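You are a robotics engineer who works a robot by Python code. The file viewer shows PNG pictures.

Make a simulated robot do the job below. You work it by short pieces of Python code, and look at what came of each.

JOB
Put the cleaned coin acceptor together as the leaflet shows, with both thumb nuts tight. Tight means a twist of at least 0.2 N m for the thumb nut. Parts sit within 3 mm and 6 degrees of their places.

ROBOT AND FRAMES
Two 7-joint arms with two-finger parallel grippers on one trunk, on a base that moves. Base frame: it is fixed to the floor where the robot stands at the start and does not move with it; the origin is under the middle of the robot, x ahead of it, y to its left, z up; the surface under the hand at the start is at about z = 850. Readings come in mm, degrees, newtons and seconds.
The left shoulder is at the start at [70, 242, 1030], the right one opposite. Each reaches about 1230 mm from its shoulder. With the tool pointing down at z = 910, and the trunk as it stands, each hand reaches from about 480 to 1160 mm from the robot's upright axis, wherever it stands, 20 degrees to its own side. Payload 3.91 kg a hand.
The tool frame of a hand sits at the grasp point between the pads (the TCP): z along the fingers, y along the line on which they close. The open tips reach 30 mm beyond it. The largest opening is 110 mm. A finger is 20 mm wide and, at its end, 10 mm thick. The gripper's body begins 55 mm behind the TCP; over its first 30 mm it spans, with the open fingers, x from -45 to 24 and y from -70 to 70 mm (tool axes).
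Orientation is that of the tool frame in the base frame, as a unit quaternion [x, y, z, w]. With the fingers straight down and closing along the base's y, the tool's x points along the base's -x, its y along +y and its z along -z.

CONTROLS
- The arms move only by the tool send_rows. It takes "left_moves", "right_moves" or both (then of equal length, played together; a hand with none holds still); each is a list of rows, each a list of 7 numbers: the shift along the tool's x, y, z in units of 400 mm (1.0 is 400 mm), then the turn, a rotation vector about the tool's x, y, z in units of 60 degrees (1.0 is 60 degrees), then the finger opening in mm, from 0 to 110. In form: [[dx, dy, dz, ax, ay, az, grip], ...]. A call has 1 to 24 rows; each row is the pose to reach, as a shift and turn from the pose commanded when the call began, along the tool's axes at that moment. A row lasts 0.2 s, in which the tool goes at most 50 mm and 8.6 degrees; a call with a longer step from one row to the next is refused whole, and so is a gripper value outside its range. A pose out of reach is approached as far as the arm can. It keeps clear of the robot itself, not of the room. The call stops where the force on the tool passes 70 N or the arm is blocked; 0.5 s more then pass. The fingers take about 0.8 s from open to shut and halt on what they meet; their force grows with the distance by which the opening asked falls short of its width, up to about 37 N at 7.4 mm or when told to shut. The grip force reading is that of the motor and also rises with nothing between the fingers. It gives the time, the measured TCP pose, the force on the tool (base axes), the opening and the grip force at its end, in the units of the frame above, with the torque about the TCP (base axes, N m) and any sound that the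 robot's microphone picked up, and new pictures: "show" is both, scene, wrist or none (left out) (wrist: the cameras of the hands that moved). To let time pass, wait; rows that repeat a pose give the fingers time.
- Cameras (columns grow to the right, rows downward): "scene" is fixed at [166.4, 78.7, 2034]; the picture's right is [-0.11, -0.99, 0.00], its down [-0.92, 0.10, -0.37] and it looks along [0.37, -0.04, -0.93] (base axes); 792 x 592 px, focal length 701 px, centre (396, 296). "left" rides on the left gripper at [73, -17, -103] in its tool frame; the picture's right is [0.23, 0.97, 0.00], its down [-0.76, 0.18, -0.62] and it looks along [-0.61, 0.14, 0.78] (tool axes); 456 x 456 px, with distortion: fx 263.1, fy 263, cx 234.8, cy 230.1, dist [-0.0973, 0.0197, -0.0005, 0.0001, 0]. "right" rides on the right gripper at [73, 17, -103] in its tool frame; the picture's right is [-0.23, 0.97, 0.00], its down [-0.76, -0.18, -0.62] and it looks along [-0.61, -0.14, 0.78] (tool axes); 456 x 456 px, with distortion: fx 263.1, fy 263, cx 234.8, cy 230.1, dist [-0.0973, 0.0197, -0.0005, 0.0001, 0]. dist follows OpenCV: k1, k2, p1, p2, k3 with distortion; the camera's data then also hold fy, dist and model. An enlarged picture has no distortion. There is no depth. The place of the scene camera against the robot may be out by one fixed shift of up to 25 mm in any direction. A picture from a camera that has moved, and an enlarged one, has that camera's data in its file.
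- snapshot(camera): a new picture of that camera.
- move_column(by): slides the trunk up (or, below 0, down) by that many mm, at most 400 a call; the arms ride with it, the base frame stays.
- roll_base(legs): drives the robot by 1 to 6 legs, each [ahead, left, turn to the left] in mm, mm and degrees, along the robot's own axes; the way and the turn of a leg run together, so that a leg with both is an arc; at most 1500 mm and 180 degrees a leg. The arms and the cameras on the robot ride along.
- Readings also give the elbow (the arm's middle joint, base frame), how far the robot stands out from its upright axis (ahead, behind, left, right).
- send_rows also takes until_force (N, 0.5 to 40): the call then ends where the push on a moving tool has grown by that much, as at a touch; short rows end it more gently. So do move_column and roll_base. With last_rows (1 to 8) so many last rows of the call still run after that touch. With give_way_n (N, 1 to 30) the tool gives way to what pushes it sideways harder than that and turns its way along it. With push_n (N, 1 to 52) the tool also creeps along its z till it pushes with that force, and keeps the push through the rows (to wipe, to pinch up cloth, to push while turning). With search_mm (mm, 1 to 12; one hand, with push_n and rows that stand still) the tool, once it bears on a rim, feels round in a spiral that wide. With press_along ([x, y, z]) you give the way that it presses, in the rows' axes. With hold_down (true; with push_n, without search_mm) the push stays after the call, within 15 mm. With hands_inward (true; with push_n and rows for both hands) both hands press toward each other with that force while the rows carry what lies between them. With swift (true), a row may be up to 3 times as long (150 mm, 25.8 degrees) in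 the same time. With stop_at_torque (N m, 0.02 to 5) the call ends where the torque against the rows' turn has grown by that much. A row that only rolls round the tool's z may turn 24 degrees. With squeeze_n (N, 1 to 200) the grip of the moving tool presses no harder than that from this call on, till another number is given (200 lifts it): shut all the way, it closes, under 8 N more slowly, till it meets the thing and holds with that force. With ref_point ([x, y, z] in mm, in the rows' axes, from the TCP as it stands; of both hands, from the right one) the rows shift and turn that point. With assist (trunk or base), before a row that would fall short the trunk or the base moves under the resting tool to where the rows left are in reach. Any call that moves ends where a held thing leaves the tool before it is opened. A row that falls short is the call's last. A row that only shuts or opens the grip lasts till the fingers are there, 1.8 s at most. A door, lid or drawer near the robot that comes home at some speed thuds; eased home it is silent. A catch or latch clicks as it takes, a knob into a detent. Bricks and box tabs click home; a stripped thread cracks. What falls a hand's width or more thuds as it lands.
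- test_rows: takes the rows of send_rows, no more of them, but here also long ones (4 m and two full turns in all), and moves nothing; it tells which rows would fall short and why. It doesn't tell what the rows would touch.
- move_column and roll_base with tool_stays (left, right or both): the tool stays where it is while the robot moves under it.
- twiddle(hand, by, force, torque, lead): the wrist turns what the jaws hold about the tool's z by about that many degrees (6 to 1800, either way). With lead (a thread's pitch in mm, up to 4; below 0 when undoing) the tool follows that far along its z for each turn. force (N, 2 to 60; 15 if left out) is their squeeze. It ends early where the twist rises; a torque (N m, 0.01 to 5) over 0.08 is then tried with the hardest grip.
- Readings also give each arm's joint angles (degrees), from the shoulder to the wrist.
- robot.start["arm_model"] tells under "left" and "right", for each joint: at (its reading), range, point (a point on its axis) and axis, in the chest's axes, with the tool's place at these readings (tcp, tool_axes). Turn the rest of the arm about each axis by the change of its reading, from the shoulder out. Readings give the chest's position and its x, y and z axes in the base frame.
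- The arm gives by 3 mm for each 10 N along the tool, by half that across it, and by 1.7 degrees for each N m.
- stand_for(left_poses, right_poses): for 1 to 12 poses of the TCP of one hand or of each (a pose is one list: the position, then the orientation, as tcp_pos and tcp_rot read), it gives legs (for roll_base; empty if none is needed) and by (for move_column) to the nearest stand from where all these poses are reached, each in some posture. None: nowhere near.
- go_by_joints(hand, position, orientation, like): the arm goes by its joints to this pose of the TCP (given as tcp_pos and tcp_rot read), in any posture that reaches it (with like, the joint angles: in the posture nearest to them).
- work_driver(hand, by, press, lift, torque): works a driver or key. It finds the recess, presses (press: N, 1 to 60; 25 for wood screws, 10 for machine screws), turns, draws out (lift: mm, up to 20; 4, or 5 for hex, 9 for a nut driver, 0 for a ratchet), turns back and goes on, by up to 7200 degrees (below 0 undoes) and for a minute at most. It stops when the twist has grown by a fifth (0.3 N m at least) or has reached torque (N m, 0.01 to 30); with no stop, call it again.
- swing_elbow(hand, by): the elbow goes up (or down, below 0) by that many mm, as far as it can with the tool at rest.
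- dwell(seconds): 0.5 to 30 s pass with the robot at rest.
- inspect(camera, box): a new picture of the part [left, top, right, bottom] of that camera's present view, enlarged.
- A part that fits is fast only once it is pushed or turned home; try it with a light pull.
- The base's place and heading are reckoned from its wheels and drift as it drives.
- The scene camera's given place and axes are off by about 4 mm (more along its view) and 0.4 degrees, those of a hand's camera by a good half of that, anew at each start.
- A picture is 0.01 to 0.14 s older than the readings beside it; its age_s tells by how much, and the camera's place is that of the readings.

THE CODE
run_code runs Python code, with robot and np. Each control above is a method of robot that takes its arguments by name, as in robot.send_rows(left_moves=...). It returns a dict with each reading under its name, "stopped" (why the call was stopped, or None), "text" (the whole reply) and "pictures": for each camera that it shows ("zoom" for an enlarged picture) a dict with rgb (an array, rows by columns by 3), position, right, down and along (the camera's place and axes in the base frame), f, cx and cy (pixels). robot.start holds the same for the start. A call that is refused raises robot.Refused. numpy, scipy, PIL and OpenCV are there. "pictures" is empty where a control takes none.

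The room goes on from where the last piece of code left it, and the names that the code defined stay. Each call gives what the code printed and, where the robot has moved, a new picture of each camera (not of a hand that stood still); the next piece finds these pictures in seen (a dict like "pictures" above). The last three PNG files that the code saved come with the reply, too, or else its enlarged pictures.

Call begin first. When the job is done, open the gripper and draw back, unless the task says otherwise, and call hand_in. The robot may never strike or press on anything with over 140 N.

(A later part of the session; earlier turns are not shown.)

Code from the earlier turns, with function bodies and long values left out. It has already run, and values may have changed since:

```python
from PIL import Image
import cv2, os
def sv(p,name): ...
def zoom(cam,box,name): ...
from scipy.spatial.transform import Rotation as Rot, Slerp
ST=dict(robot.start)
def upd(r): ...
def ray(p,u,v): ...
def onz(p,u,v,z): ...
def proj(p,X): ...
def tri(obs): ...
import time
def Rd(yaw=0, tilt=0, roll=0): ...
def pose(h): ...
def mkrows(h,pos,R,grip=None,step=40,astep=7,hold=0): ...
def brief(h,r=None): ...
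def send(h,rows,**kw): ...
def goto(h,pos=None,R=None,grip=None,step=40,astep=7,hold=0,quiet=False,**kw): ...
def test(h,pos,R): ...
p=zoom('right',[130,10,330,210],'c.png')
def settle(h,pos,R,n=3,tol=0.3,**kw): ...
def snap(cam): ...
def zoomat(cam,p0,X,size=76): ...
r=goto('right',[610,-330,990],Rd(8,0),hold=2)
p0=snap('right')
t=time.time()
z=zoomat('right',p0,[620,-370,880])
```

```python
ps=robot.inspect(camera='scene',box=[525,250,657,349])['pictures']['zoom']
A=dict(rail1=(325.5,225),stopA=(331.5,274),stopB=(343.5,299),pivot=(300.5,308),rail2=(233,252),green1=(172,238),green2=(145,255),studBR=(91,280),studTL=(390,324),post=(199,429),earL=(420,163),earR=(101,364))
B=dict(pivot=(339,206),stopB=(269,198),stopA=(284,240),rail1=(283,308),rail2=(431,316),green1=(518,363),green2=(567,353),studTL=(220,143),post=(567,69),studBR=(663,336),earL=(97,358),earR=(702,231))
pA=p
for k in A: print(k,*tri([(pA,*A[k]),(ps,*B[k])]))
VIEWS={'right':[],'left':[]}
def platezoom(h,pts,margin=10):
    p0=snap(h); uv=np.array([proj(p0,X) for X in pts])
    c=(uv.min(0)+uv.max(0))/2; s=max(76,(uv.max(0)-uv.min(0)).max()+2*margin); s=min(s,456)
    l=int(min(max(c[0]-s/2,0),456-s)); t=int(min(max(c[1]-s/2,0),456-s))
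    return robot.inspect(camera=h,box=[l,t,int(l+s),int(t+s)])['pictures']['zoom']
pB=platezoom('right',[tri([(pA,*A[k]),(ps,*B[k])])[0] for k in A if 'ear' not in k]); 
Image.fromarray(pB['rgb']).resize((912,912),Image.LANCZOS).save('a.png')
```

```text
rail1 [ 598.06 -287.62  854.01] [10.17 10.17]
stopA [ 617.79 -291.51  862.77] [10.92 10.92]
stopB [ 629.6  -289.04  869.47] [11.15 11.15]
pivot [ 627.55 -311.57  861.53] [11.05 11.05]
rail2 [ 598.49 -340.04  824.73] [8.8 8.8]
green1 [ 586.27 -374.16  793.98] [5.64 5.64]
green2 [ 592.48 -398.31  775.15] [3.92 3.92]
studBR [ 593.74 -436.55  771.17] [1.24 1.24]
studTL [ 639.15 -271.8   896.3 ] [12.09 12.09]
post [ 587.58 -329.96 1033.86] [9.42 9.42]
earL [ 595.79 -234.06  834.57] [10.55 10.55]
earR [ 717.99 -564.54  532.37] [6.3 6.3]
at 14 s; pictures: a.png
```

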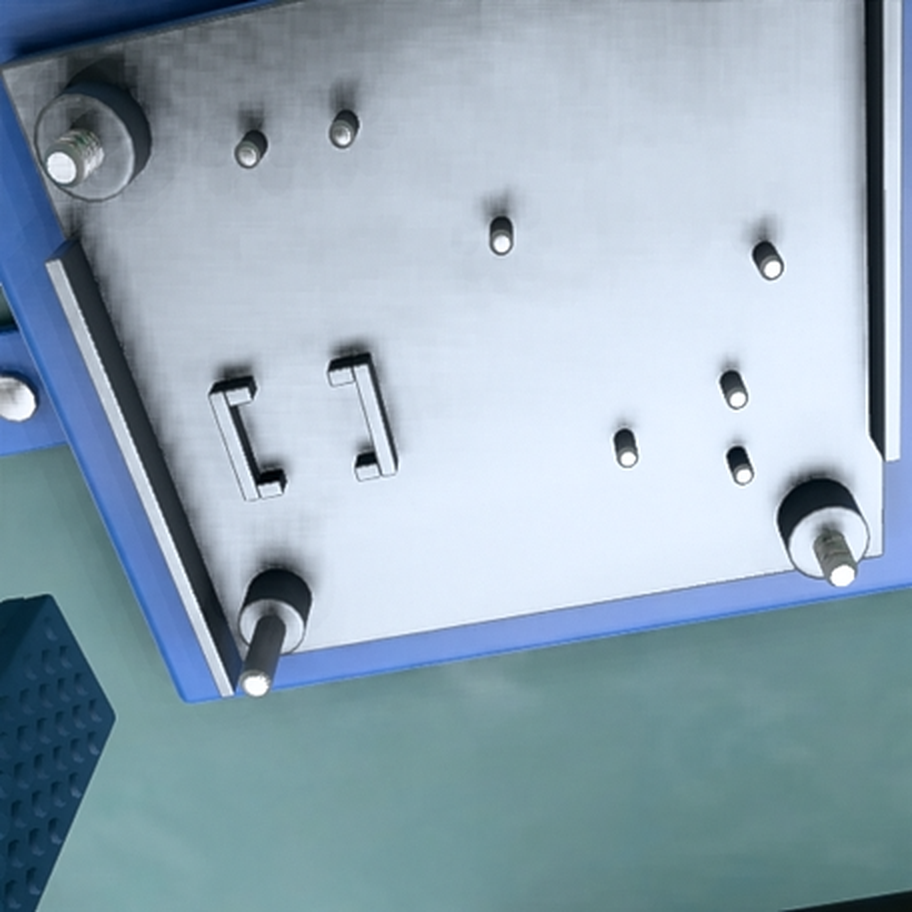

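```python
C=dict(rail1=(771,266),stopA=(737,397),stopB=(743,474),pivot=(628,456),rail2=(501,242),green1=(343,135),green2=(249,156),studBR=(60,167),studTL=(842,574),post=(255,685))
C={k:((u+.5)/2-.5,(v+.5)/2-.5) for k,(u,v) in C.items()}
PT={}
for k in C:
    X,e=tri([(pA,*A[k]),(pB,*C[k])]); PT[k]=X; print(k,X,e)
def capture(h,pts):
    upd(robot.dwell(seconds=0.5))
    z=platezoom(h,pts); z['tcp']=pose(h); return z
VIEWS['right']=[]
ctr=np.mean(list(PT.values()),0)
def viewpose(h,X,yaw,tilt,dist,roll=0):
    # put X at 'dist' in front of the TCP, a little on the camera side
    R=Rd(yaw,tilt,roll); cam=np.array([73,17 if h=='right' else -17,-103.])
    d=np.array([20,0,0.])-cam; d/=np.linalg.norm(d)
    loc=cam+d*dist
    return np.array(X)-R.apply(loc),R
for yaw,tilt,dist in[(8,0,210),(-35,0,210),(-80,0,210),(50,0,210),(90,0,210),(8,20,230),(8,-15,220)]:
    pos,R=viewpose('right',ctr,yaw,tilt,dist); print(yaw,tilt,pos,end=' '); test('right',pos,R)
```

```text
rail1 [ 600.71 -286.06  884.13] [0.23 0.23]
stopA [ 622.61 -290.79  883.43] [0.3 0.3]
stopB [ 635.51 -289.63  886.53] [0.57 0.57]
pivot [ 630.48 -310.17  886.51] [0.38 0.38]
rail2 [ 594.01 -329.65  880.75] [0.3 0.3]
green1 [ 576.52 -353.12  878.67] [0.17 0.17]
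green2 [ 576.48 -366.71  886.54] [0.41 0.41]
studBR [ 571.2  -387.62  909.98] [0.4 0.4]
studTL [ 652.48 -273.03  896.1 ] [0.04 0.04]
post [ 658.36 -379.97  909.51] [0.05 0.05]
8 0 [ 588.11 -316.38  971.96] every row is in reach
-35 0 [ 601.5  -302.97  971.96] every row is in reach
-80 0 [ 621.29 -302.6   971.96] every row is in reach
50 0 [ 587.32 -334.91  971.96] every row is in reach
90 0 [ 598.34 -348.74  971.96] right hand would fall short: row 3, 4, 5 (row 3: joint 7 at its end (1 is at the shoulder); short by 4.0 mm and 8.0 degrees; another posture of the arm reaches the last pose; with assist the robot looks for a place from which the rows are in reach)
8 20 [ 614.24 -309.78  994.21] every row is in reach
8 -15 [ 561.11 -318.71  970.79] every row is in reach
at 14 s; pictures: scene
```

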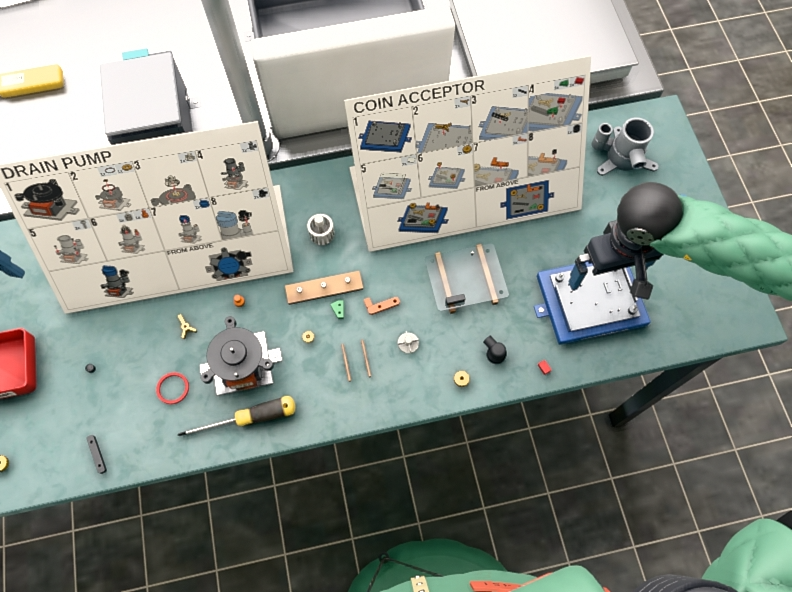

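```python
for yaw,tilt,dist in[(8,0,210),(50,0,210),(8,20,230),(-35,0,210),(-80,0,210),(-125,0,210),(-40,-15,220),(8,0,300)]:
    pos,R=viewpose('right',ctr,yaw,tilt,dist)
    r=goto('right',pos,R,hold=1)
    print('   err',pose('right')[0]-pos)
    VIEWS['right'].append(capture('right',list(PT.values())))
def sheet(ims,cols=4,name='a.png',size=None):
    if size: ims=[np.array(Image.fromarray(i).resize((size,size),Image.LANCZOS)) for i in ims]
    h,w=ims[0].shape[:2]; rows=(len(ims)+cols-1)//cols
    S=np.zeros((rows*h,cols*w,3),np.uint8)
    for i,m in enumerate(ims): S[i//cols*h:(i//cols+1)*h,i%cols*w:(i%cols+1)*w]=m
    Image.fromarray(S).save(name)
sheet([v['rgb'] for v in VIEWS['right']])
```

```text
right t 15.0 p [ 588.3 -316.5  972.1] ypr [8.15 0.23 0.02] F [0.2, -0.4, 0.6] T [0.03, 0.01, 0.0] open 110.1 gf 0.1 stop None
   err [ 0.19 -0.12  0.14]
right t 17.2 p [ 588.1 -337.2  971.8] ypr [49.95 -0.21 -0.35] F [0.0, 0.4, -0.1] T [-0.01, 0.03, 0.02] open 110.1 gf 0.0 stop None
   err [ 0.78 -2.29 -0.16]
right t 22.0 p [ 613.2 -307.9  994.1] ypr [ 8.   20.11 -0.21] F [-0.4, -0.2, 0.1] T [-0.03, 0.05, -0.03] open 110.1 gf 0.1 stop None
   err [-1.04  1.88 -0.11]
right t 24.2 p [ 601.9 -304.8  971.2] ypr [-35.17   0.18  -0.18] F [-0.8, -0.5, 0.2] T [0.03, 0.03, 0.03] open 110.1 gf 0.1 stop None
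   err [ 0.4  -1.83 -0.76]
right t 26.7 p [ 621.4 -301.   972.6] ypr [-80.02  -0.01   0.16] F [0.0, 0.2, -0.3] T [0.01, 0.01, 0.01] open 110.1 gf 0.1 stop None
   err [0.11 1.6  0.64]
right t 29.0 p [ 635.5 -317.   971.6] ypr [-124.72   -0.11    0.2 ] F [-0.5, 0.6, 0.2] T [0.01, 0.01, -0.02] open 110.1 gf 0.1 stop None
   err [-0.05 -0.66 -0.36]
right t 32.6 p [ 581.7 -284.4  971.6] ypr [-40.23 -15.05   0.01] F [0.3, -0.2, 0.4] T [0.01, -0.02, 0.0] open 110.1 gf 0.1 stop None
   err [-2.11 -0.75  0.81]
right t 35.3 p [ 548.3 -309.3 1052.1] ypr [8.02 0.21 0.24] F [0.6, 1.1, 0.0] T [-0.01, 0.0, 0.0] open 110.1 gf 0.2 stop None
   err [ 2.36 -0.19  0.96]
at 36 s; pictures: scene, right, a.png
```

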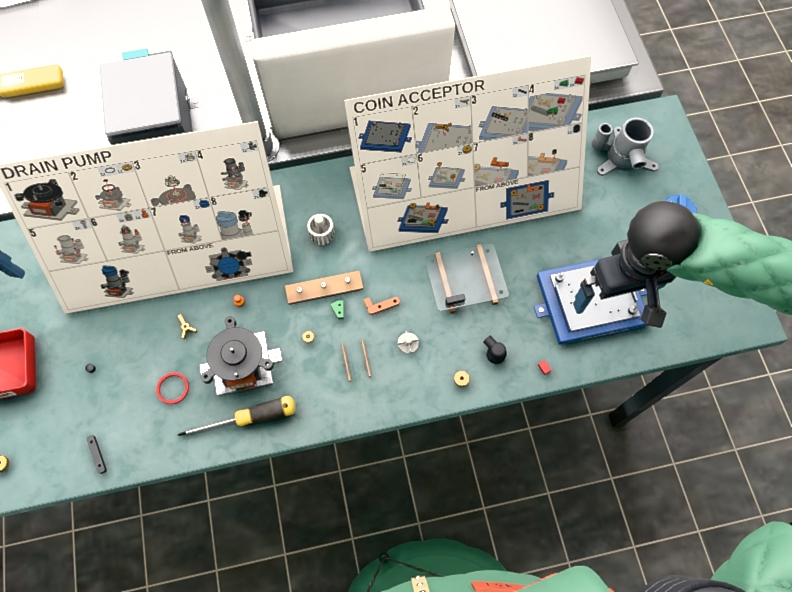

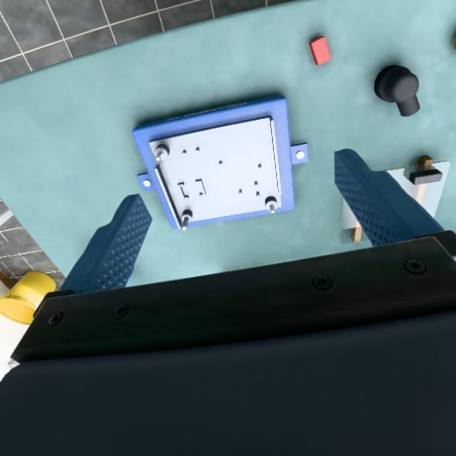

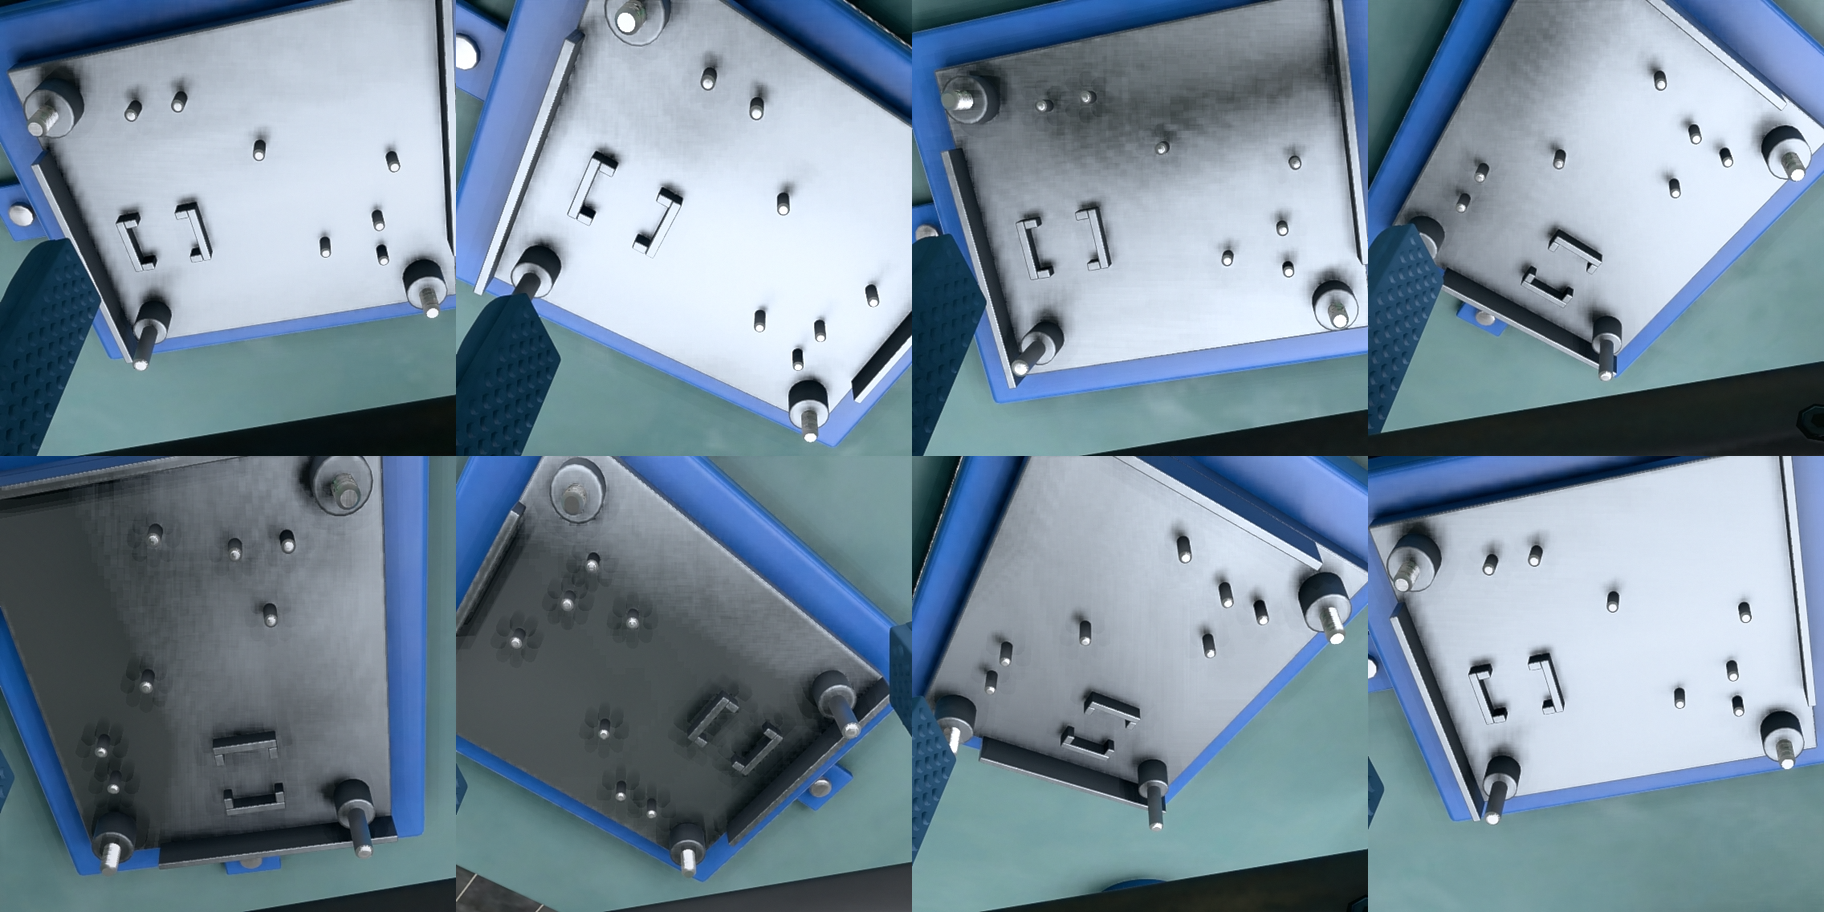

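```python
from scipy.optimize import least_squares
M=[dict(green2=(131,116),green1=(178,106),rail2=(259,155),rail1=(394,166),stopA=(379,226),stopB=(383,260),pivot=(325,252),studTL=(432,312),post=(140,365),studBR=(35,128)),
dict(studBR=(626,21),green2=(708,83),green1=(756,114),rail2=(783,209),rail1=(873,302),stopA=(820,337),stopB=(797,365),pivot=(760,326),studTL=(810,437)),
dict(green2=(1042,105),green1=(1086,97),rail2=(1162,148),rail1=(1295,164),stopA=(1283,231),stopB=(1289,271),pivot=(1227,260),studTL=(1340,321),post=(1020,369)),
dict(rail1=(1662,85),stopA=(1696,139),stopB=(1728,162),pivot=(1675,193),rail2=(1559,163),green1=(1480,176),green2=(1461,207),studTL=(1797,175),post=(1605,375)),
dict(rail1=(155,538),stopA=(235,553),stopB=(289,545),pivot=(271,620),rail2=(146,686),green1=(100,750),green2=(113,788),studTL=(349,497),post=(365,852),studBR=(109,866)),
dict(studTL=(573,500),stopB=(593,564),stopA=(567,604),rail1=(516,642),pivot=(633,622),rail2=(603,733),green1=(621,796),green2=(651,813),post=(852,731),studBR=(689,871)),
dict(rail1=(1186,557),stopA=(1229,602),stopB=(1263,620),pivot=(1210,652),rail2=(1085,639),green1=(1005,660),green2=(990,689),studTL=(1337,637),post=(1157,826)),
dict(green2=(1489,569),green1=(1534,561),rail2=(1612,607),rail1=(1746,618),stopA=(1733,676),stopB=(1739,712),pivot=(1680,704),studTL=(1788,763),post=(1493,818),studBR=(1400,584))]
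OBS={'right':[],'left':[]}
for i,m in enumerate(M):
    OBS['right'].append({k:(u-456*(i%4),v-456*(i//4)) for k,(u,v) in m.items()})
def corr(p,c):
    Rm=np.array([p['right'],p['down'],p['along']]).T
    U,_,Vt=np.linalg.svd(Rm); Rm=U@Vt
    q=dict(p); q['position']=np.array(p['position'])+Rm@c[:3]
    R2=Rm@Rot.from_rotvec(np.radians(c[3:6])).as_matrix()
    q['right'],q['down'],q['along']=R2.T
    return q
def bundle(h,names,fixed=None):
    def res(x,det=False):
        c=x[:6]; P=x[6:].reshape(-1,3) if fixed is None else np.array([fixed[k] for k in names]); out=[]
        for v,o in zip(VIEWS[h],OBS[h]):
            q=corr(v,c); e=[]
            for k,uv in o.items():
                X=P[names.index(k)]; e.append((proj(q,X)-uv)*((X-q['position'])@q['along'])/q['f'])
            e=np.array(e); out+=list(e.ravel())
            if det: print('  view mean',e.mean(0),'sd',e.std(0))
        return np.r_[out,c[:3]/3*0.15,c[3:]/0.3*0.15]
    x0=np.r_[np.zeros(6),np.array([PT[k] for k in names]).ravel()] if fixed is None else np.zeros(6)
    s=least_squares(res,x0,loss='soft_l1',f_scale=0.3); res(s.x,True)
    return s.x[:6],(dict(zip(names,s.x[6:].reshape(-1,3))) if fixed is None else fixed)
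names=list(PT)
cR,PR=bundle('right',names); print(cR)
for k in names: print(k,PR[k])
```

```text
view mean [-0.08 -0.52] sd [0.09 0.18]
  view mean [-0.07  0.37] sd [0.18 0.16]
  view mean [ 0.23 -0.22] sd [0.29 0.21]
  view mean [-0.31  0.88] sd [0.13 0.24]
  view mean [-0.02  0.44] sd [0.19 0.39]
  view mean [ 0.03 -0.16] sd [0.21 0.19]
  view mean [ 0.48 -0.46] sd [0.22 0.21]
  view mean [0.03 0.09] sd [0.18 0.18]
[-4.05  0.28  0.62  0.05  1.16 -0.73]
rail1 [ 599.95 -286.11  886.43]
stopA [ 621.11 -290.64  886.66]
stopB [ 635.56 -288.94  886.3 ]
pivot [ 630.66 -309.62  886.43]
rail2 [ 592.87 -329.38  886.22]
green1 [ 575.75 -352.52  886.21]
green2 [ 577.47 -367.29  886.05]
studBR [ 574.49 -391.63  900.1 ]
studTL [ 648.47 -273.15  901.7 ]
post [ 659.09 -378.19  909.75]
at 36 s; pictures: none, as the robot has not moved
```

```python
def bundle2(h,names,fixed=None,sp=0.4,sr=0.12,verbose=True):
    V=VIEWS[h]; n=len(V)
    def unpack(x):
        return x[:6],x[6:6+6*n].reshape(n,6),(x[6+6*n:].reshape(-1,3) if fixed is None else np.array([fixed[k] for k in names]))
    def res(x,det=False):
        c,D,P=unpack(x); out=[]
        for v,o,d in zip(V,OBS[h],D):
            q=corr(v,c); t=v['tcp'][0]; dR=Rot.from_rotvec(np.radians(d[3:])); e=[]
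            for k,uv in o.items():
                X=dR.inv().apply(P[names.index(k)]-t-d[:3])+t; e.append((proj(q,X)-uv)*((X-q['position'])@q['along'])/q['f'])
            e=np.array(e); out+=list(e.ravel()/0.18)
            if det: print('  view',d,'sd',e.std(0))
        return np.r_[out,c[:3]/2.5,c[3:]/0.25,(D[:,:3]/sp).ravel(),(D[:,3:]/sr).ravel()]
    x0=np.zeros(6+6*n)
    if fixed is None: x0=np.r_[x0,np.array([PR[k] for k in names]).ravel()]
    s=least_squares(res,x0); res(s.x,verbose)
    c,D,P=unpack(s.x); cov=np.linalg.inv(s.jac.T@s.jac); print('c',c,'+-',np.sqrt(np.diag(cov))[:6],'cost',s.cost*2,len(s.fun)-len(s.x))
    return c,dict(zip(names,P))
cR,PR=bundle2('right',names)
for k in names: print(k,PR[k], Rot.from_euler('z',-6.5,degrees=True).apply(PR[k]-PR['pivot']))
```

```text
view [-0.46 -0.32 -0.24  0.03  0.04 -0.07] sd [0.12 0.12]
  view [ 0.39 -0.05 -0.11 -0.04 -0.02 -0.08] sd [0.13 0.15]
  view [-0.09  0.21  0.27  0.03  0.04  0.03] sd [0.16 0.15]
  view [-0.03 -0.68  0.63 -0.15 -0.01  0.09] sd [0.1  0.08]
  view [ 0.   -0.21  0.32 -0.06  0.12  0.05] sd [0.17 0.22]
  view [ 0.    0.07 -0.08  0.05 -0.05  0.11] sd [0.16 0.2 ]
  view [ 0.15  0.28 -0.52  0.08 -0.01 -0.  ] sd [0.15 0.12]
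  view [ 0.04  0.71 -0.27  0.15 -0.06 -0.07] sd [0.17 0.19]
c [-0.56 -0.    0.61 -0.03  0.14 -0.15] +- [0.57 0.78 1.35 0.11 0.16 0.2 ] cost 140.76161772740812 122
rail1 [ 600.62 -286.03  886.07] [-27.48  27.38   0.18]
stopA [ 621.87 -290.91  886.21] [-6.92 20.12  0.31]
stopB [ 636.27 -289.5   885.83] [ 7.55 19.89 -0.06]
pivot [ 631.02 -310.12  885.89] [0. 0. 0.]
rail2 [ 592.78 -329.24  885.9 ] [-40.15 -14.66   0.01]
green1 [ 575.2  -352.02  885.95] [-60.2  -35.31   0.06]
green2 [ 576.73 -366.91  886.11] [-60.37 -50.27   0.22]
studBR [ 573.33 -391.1   899.59] [-66.49 -73.93  13.7 ]
studTL [ 649.54 -273.91  901.19] [22.5  33.89 15.3 ]
post [ 658.59 -379.49  908.87] [ 19.54 -72.04  22.98]
at 36 s; pictures: none, as the robot has not moved
```

```python
CAL={'right':cR,'left':np.zeros(6)}
def ortho(p,ctr,half,res=None,yaw=0,grid=5,px=600):
    res=2*half/px
    g=(np.arange(px)-(px-1)/2)*res
    U,V=np.meshgrid(g,-g)
    Rz=Rot.from_euler('z',yaw,degrees=True).as_matrix()
    X=np.array(ctr)+V[...,None]*Rz[:,0]-U[...,None]*Rz[:,1]-np.array(p['position'])
    zz=X@p['along']; mx=p['cx']+p['f']*(X@p['right'])/zz; my=p['cy']+p['f']*(X@p['down'])/zz
    im=cv2.remap(p['rgb'],mx.astype('f4'),my.astype('f4'),cv2.INTER_CUBIC)
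    if grid:
        for k in np.arange(-(half//grid)*grid,half+.1,grid):
            a=int(round((px-1)/2+k/res))
            cv2.line(im,(a,0),(a,8),(255,0,0),1); cv2.line(im,(0,a),(8,a),(255,0,0),1)
            if k%(2*grid)==0:
                cv2.putText(im,'%d'%k,(a-8,22),0,0.4,(255,0,0),1); cv2.putText(im,'%d'%-k,(10,a+4),0,0.4,(255,0,0),1)
    return im
def opt(ctr,half,u,v,yaw=0,px=600):
    res=2*half/px; Rz=Rot.from_euler('z',yaw,degrees=True).as_matrix()
    return np.array(ctr)+(-(v-(px-1)/2)*res)*Rz[:,0]-((u-(px-1)/2)*res)*Rz[:,1]
def shot(h,X,half=30,wait=True):
    if wait: upd(robot.dwell(seconds=0.5))
    pts=[np.array(X)+[a*half,b*half,0] for a,b in((1,0),(-1,0),(0,1),(0,-1))]
    z=platezoom(h,pts,margin=3); z['tcp']=pose(h); return corr(z,CAL[h])
def view(h,X,yaw,tilt=0,dist=200,half=30,**kw):
    pos,R=viewpose(h,X,yaw,tilt,dist)
    goto(h,pos,R,hold=1,**kw); return shot(h,X,half)
Xc=np.array([628,420,858.])
goto('left',[560,440,1100],Rd(0,0),hold=1)
p0=snap('left')
print(proj(p0,Xc))
```

```text
left t 38.4 p [ 558.2  436.  1100.5] ypr [0.46 0.   0.  ] F [-0.3, -0.3, -0.1] T [-0.01, -0.03, -0.01] open 109.8 gf 0.0 stop None
[211.5  152.04]
at 38 s; pictures: scene, left
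```

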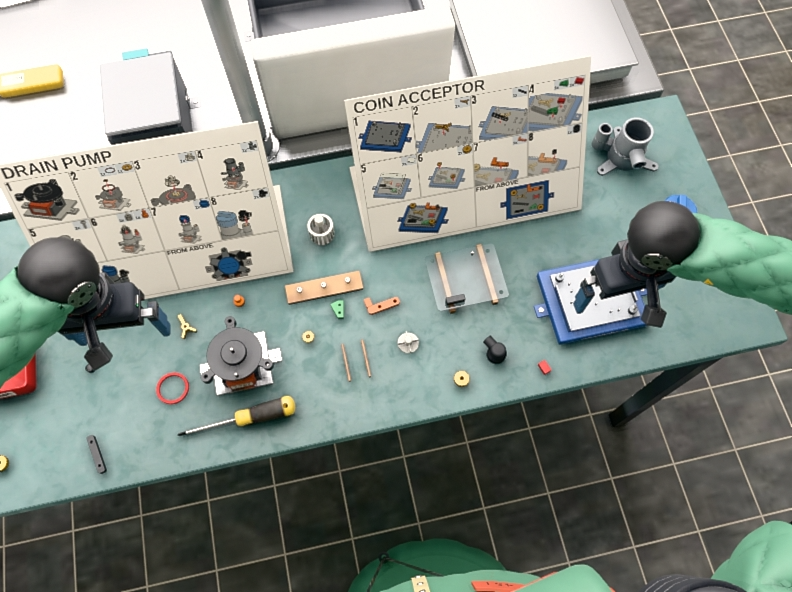

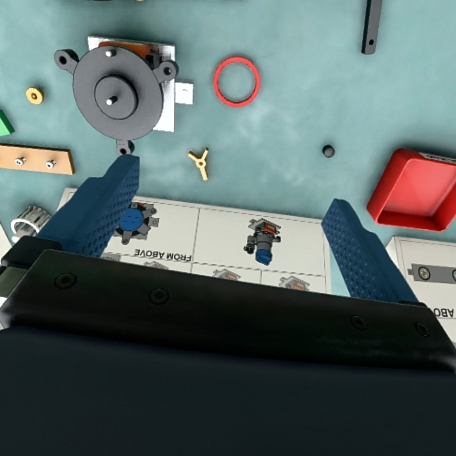

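```python
pL1=seen['left']
Xc=onz(pL1,201,163,857); print(Xc)
v1=view('left',Xc,0,0,230); f1=snap('left')
v2=view('left',Xc,-55,0,230); f2=snap('left')
sheet([ortho(v1,Xc,30),ortho(v2,Xc,30)],2,'a.png')
sheet([f1['rgb'],f2['rgb']],2,'b.png',size=912)
```

```text
[647.67 408.55 857.  ]
left t 40.6 p [618.6 396.2 955.3] ypr [-0.11  0.11  0.11] F [0.0, 0.6, 0.5] T [-0.02, -0.01, 0.0] open 109.8 gf 0.0 stop None
left t 43.8 p [615.7 423.7 957.4] ypr [-55.28  -0.46  -0.15] F [-1.0, -0.1, -0.2] T [0.02, -0.04, 0.0] open 109.8 gf 0.0 stop None
at 44 s; pictures: scene, left, a.png, b.png
```

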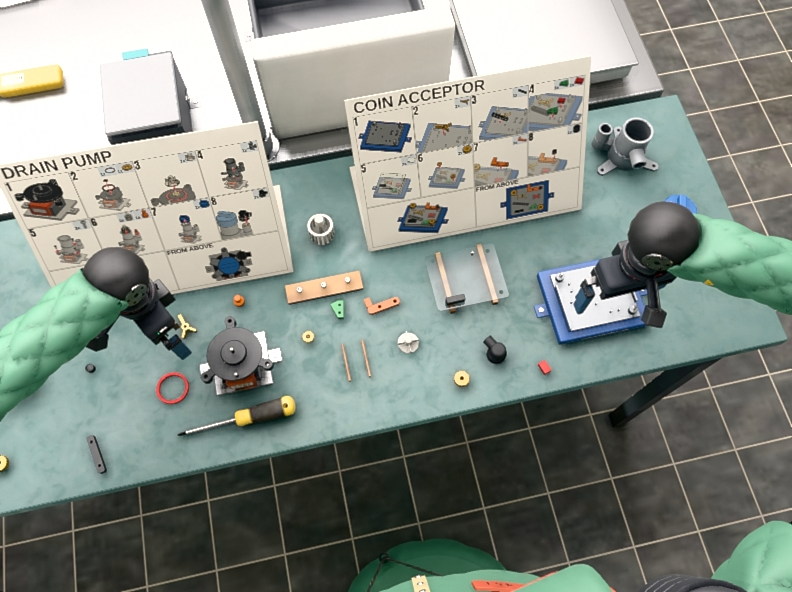

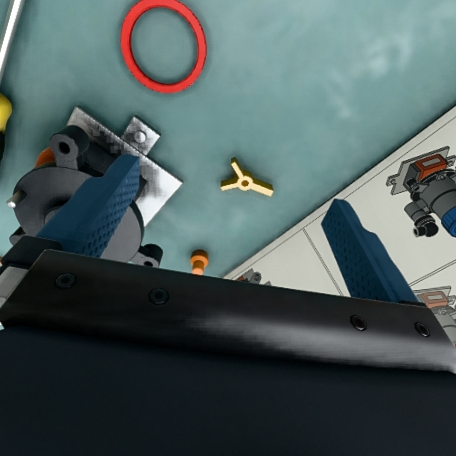

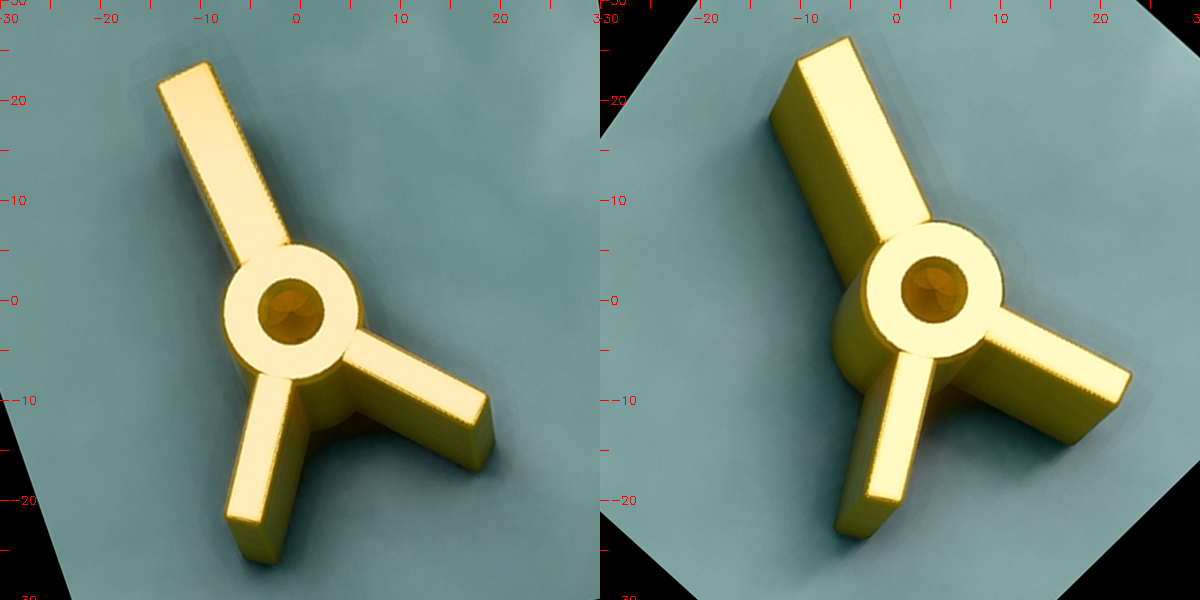

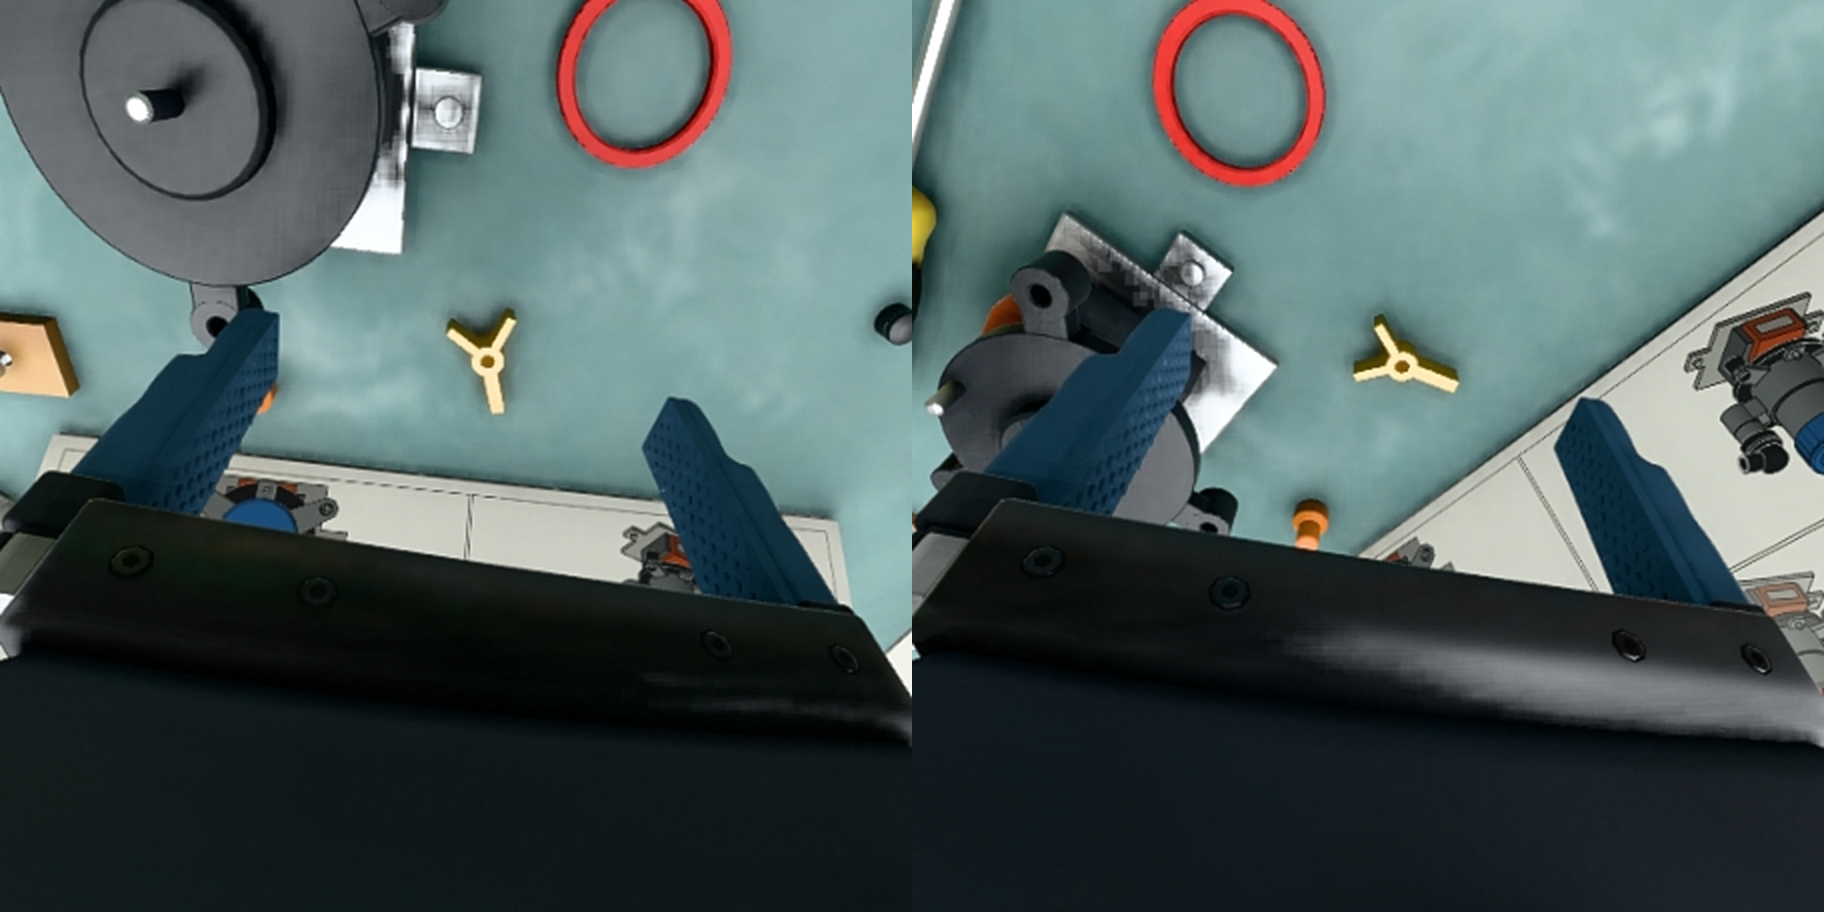

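```python
def otri(vs,ctr,half,uvs,yaw=0,px=600):
    obs=[]
    for i,(v,(u,w)) in enumerate(zip(vs,uvs)):
        X=opt(ctr,half,u-px*i,w,yaw,px); obs.append((v,*proj(v,X)))
    return tri(obs)
for n,a,b in[('hub',(291,311),(934,289)),('tailL',(157,85),(797,60)),('tailR',(208,60),(849,37)),('armA1',(487,394),(1132,372)),('armA2',(473,425),(1118,405)),('armA2bot',(480,472),(1073,445)),('armB1',(225,518),(865,497)),('armB2',(261,523),(901,501)),('armB1bot',(240,561),(835,533)),('armB2bot',(277,566),(869,539))]:
    print(n,*otri([v1,v2],Xc,30,[a,b]))
print('pump shaft',tri([(f1,138/2,108/2),(pL1,109,102)]))
print('pump pin',tri([(f2,(936-912)/2,405/2),(pL1,108,54)]))
print('pump ear',tri([(f2,(1040-912)/2,295/2),(pL1,168,72)]))
print('leaflet corner',tri([(f1,53/2,435/2),(pL1,66,188)]))
print(v1['position'],v2['position'])
```

```text
hub [643.94 408.11 864.83] [1.25 1.25]
tailL [666.08 421.15 864.37] [1.31 1.31]
tailR [668.29 416.19 864.54] [1.22 1.22]
armA1 [635.88 389.2  865.02] [1.27 1.27]
armA2 [632.77 390.55 865.1 ] [1.19 1.19]
armA2bot [632.75 390.54 854.54] [1.19 1.19]
armB1 [624.18 414.54 864.33] [1.23 1.23]
armB2 [623.76 411.07 864.28] [1.27 1.27]
armB1bot [623.57 414.76 855.16] [1.28 1.28]
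armB2bot [623.24 411.12 854.53] [1.21 1.21]
pump shaft (array([565.17, 315.55, 940.87]), array([0.9, 0.9]))
pump pin (array([526.9 , 308.84, 925.7 ]), array([0.33, 0.33]))
pump ear (array([532.89, 362.85, 915.61]), array([0.08, 0.08]))
leaflet corner (array([733.86, 207.74, 855.22]), array([1.26, 1.26]))
[ 545.   377.9 1057.6] [ 559.9  474.2 1060.1]
at 44 s; pictures: none, as the robot has not moved
```

```python
goto('left',[600,430,1080],Rd(-55,0))
goto('right',[560,-620,1100],Rd(8,0))
print(ST['right_elbow'])
for y in (250,50,-150,-310):
    goto('left',[590,y,1080],Rd(-30,0)); print(ST['left_elbow'],ST['left_joint angles'])
for yaw,tilt,dist in[(8,0,210),(-35,0,210),(-80,0,210),(-125,0,210),(-170,0,210),(50,0,210),(96,0,210)]:
    pos,R=viewpose('left',ctr,yaw,tilt,dist); print(yaw,tilt,pos,end=' '); test('left',pos,R)
```

```text
left t 45.7 p [ 604.7  430.3 1077.3] ypr [-54.77   0.1   -0.05] F [-0.1, 0.9, 0.1] T [-0.02, 0.02, -0.02] open 109.8 gf 0.0 stop None
right t 47.7 p [ 565.7 -621.9 1100.5] ypr [8.02 0.08 0.47] F [-0.7, 0.2, 0.3] T [-0.01, 0.01, -0.02] open 110.1 gf 0.1 stop None
[91.8, -783.5, 1205.6]
left t 49.9 p [ 588.6  250.1 1077.3] ypr [-30.16   0.01   0.47] F [-0.2, 0.0, 0.4] T [-0.07, 0.0, 0.02] open 109.8 gf 0.1 stop None
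[357.2, 700.1, 1258.3] [102.7, 61.4, -94.9, 129.1, 97.9, -91.1, 37.4]
left t 51.7 p [ 591.3   52.3 1081.1] ypr [-30.13  -0.11   0.03] F [-0.1, 0.7, 0.3] T [0.0, 0.02, -0.02] open 109.8 gf 0.1 stop None
[507.4, 550.0, 1286.3] [102.4, 38.5, -93.6, 124.6, 99.8, -87.7, 55.4]
left t 54.0 p [ 587.  -151.1 1080.7] ypr [-29.66   0.08  -0.14] F [-0.7, -0.3, -0.1] T [-0.01, -0.01, 0.01] open 109.8 gf 0.2 stop None
[586.5, 356.9, 1297.9] [101.2, 16.0, -92.7, 112.2, 99.8, -85.9, 65.9]
left t 55.4 p [ 591.8 -311.2 1078.1] ypr [-30.27  -0.11   0.03] F [0.7, -0.2, 0.0] T [-0.03, -0.02, -0.01] open 109.8 gf 0.1 stop None
[599.7, 192.7, 1297.3] [101.0, -1.0, -92.2, 96.0, 100.1, -86.2, 66.3]
8 0 [ 591.86 -343.11  971.96] every row is in reach
-35 0 [ 586.02 -325.07  971.96] every row is in reach
-80 0 [ 594.72 -307.29  971.96] every row is in reach
-125 0 [ 613.44 -300.86  971.96] every row is in reach
-170 0 [ 631.22 -309.56  971.96] every row is in reach
50 0 [ 607.99 -352.25  971.96] every row is in reach
96 0 [ 627.56 -347.21  971.96] every row is in reach
at 55 s; pictures: scene, right, left
```

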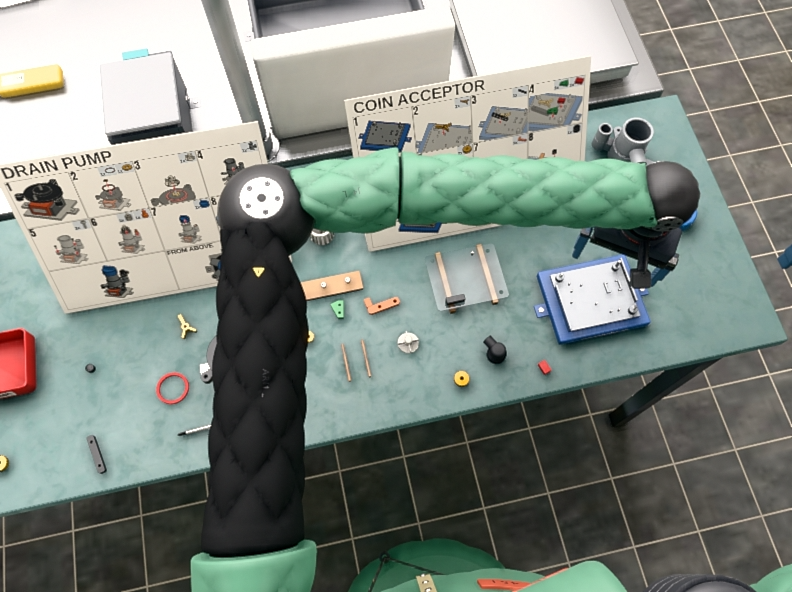

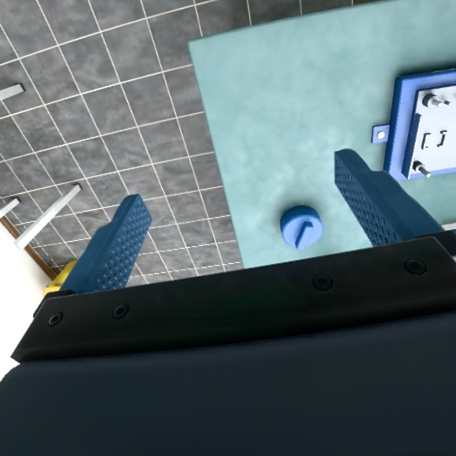

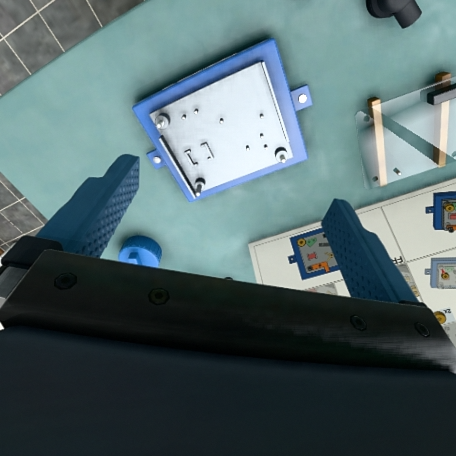

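```python
VIEWS['left']=[]
for yaw,tilt,dist in[(-35,0,210),(-80,0,210),(-120,0,210),(-40,20,230),(8,0,210),(50,0,210),(96,0,210),(30,-15,220),(8,0,300)]:
    pos,R=viewpose('left',ctr,yaw,tilt,dist)
    r=goto('left',pos,R,hold=1)
    VIEWS['left'].append(capture('left',list(PR.values())))
    print('   err',pose('left')[0]-pos, ST['left_elbow'])
ims=[]
for v in VIEWS['left']:
    im=v['rgb'].copy()
    for k in names:
        u,w=proj(v,PR[k]); cv2.circle(im,(int(round(u)),int(round(w))),1,(255,0,0),-1)
    ims.append(im)
sheet(ims,3)
```

```text
left t 56.6 p [ 584.6 -324.7  973.4] ypr [-34.8    0.01  -0.36] F [-0.4, -0.4, 0.8] T [0.0, 0.04, 0.02] open 109.8 gf 0.1 stop None
   err [-1.22 -0.03  1.34] [604.9, 176.9, 1240.9]
left t 58.9 p [ 592.7 -306.5  973.4] ypr [-80.27   0.41  -0.05] F [-0.3, 0.1, -0.3] T [0.01, 0.0, 0.0] open 109.8 gf 0.1 stop None
   err [-2.02  0.59  1.54] [608.6, 193.1, 1236.5]
left t 61.7 p [ 613.  -299.6  972.1] ypr [-119.74    0.2     0.12] F [1.1, -0.5, -0.4] T [0.0, 0.02, -0.02] open 109.8 gf 0.1 stop None
   err [1.62 1.02 0.24] [609.4, 203.9, 1231.3]
left t 65.3 p [ 606.1 -342.5  994.6] ypr [-40.24  19.89   0.07] F [0.6, 1.4, 0.0] T [-0.02, 0.01, -0.02] open 109.8 gf 0.1 stop None
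   err [-0.72 -0.32  0.69] [594.0, 116.8, 1249.5]
left t 67.8 p [ 593.7 -343.4  971.2] ypr [ 8.02  0.14 -0.33] F [1.1, -0.1, 0.6] T [0.04, -0.02, 0.03] open 109.8 gf 0.0 stop None
   err [ 1.94  0.11 -0.96] [595.2, 151.8, 1299.9]
left t 70.1 p [ 606.9 -351.5  973.8] ypr [50.16 -0.05  0.1 ] F [-0.7, 0.1, -0.6] T [-0.01, 0.0, 0.02] open 109.8 gf 0.0 stop None
   err [-0.89  0.85  1.64] [586.1, 135.8, 1316.9]
left t 72.9 p [ 627.7 -348.3  972.2] ypr [96.16 -0.06 -0.41] F [0.0, -0.3, 0.6] T [0.01, 0.02, 0.01] open 109.8 gf 0.1 stop None
   err [ 0.14 -1.19  0.14] [505.3, 48.2, 1460.9]
left t 75.9 p [ 577.3 -364.1  971.8] ypr [ 30.13 -14.66   0.1 ] F [0.5, 0.9, 0.2] T [0.01, 0.01, 0.03] open 109.8 gf 0.1 stop None
   err [0.93 0.28 0.61] [543.2, 65.3, 1390.9]
left t 77.5 p [ 552.7 -360.5 1050.4] ypr [ 7.57 -0.11 -0.01] F [-0.2, -0.2, 0.3] T [0.01, 0.01, 0.01] open 109.8 gf 0.0 stop None
   err [-0.44  1.12 -1.14] [566.8, 128.1, 1378.9]
at 78 s; pictures: scene, left, a.png
```

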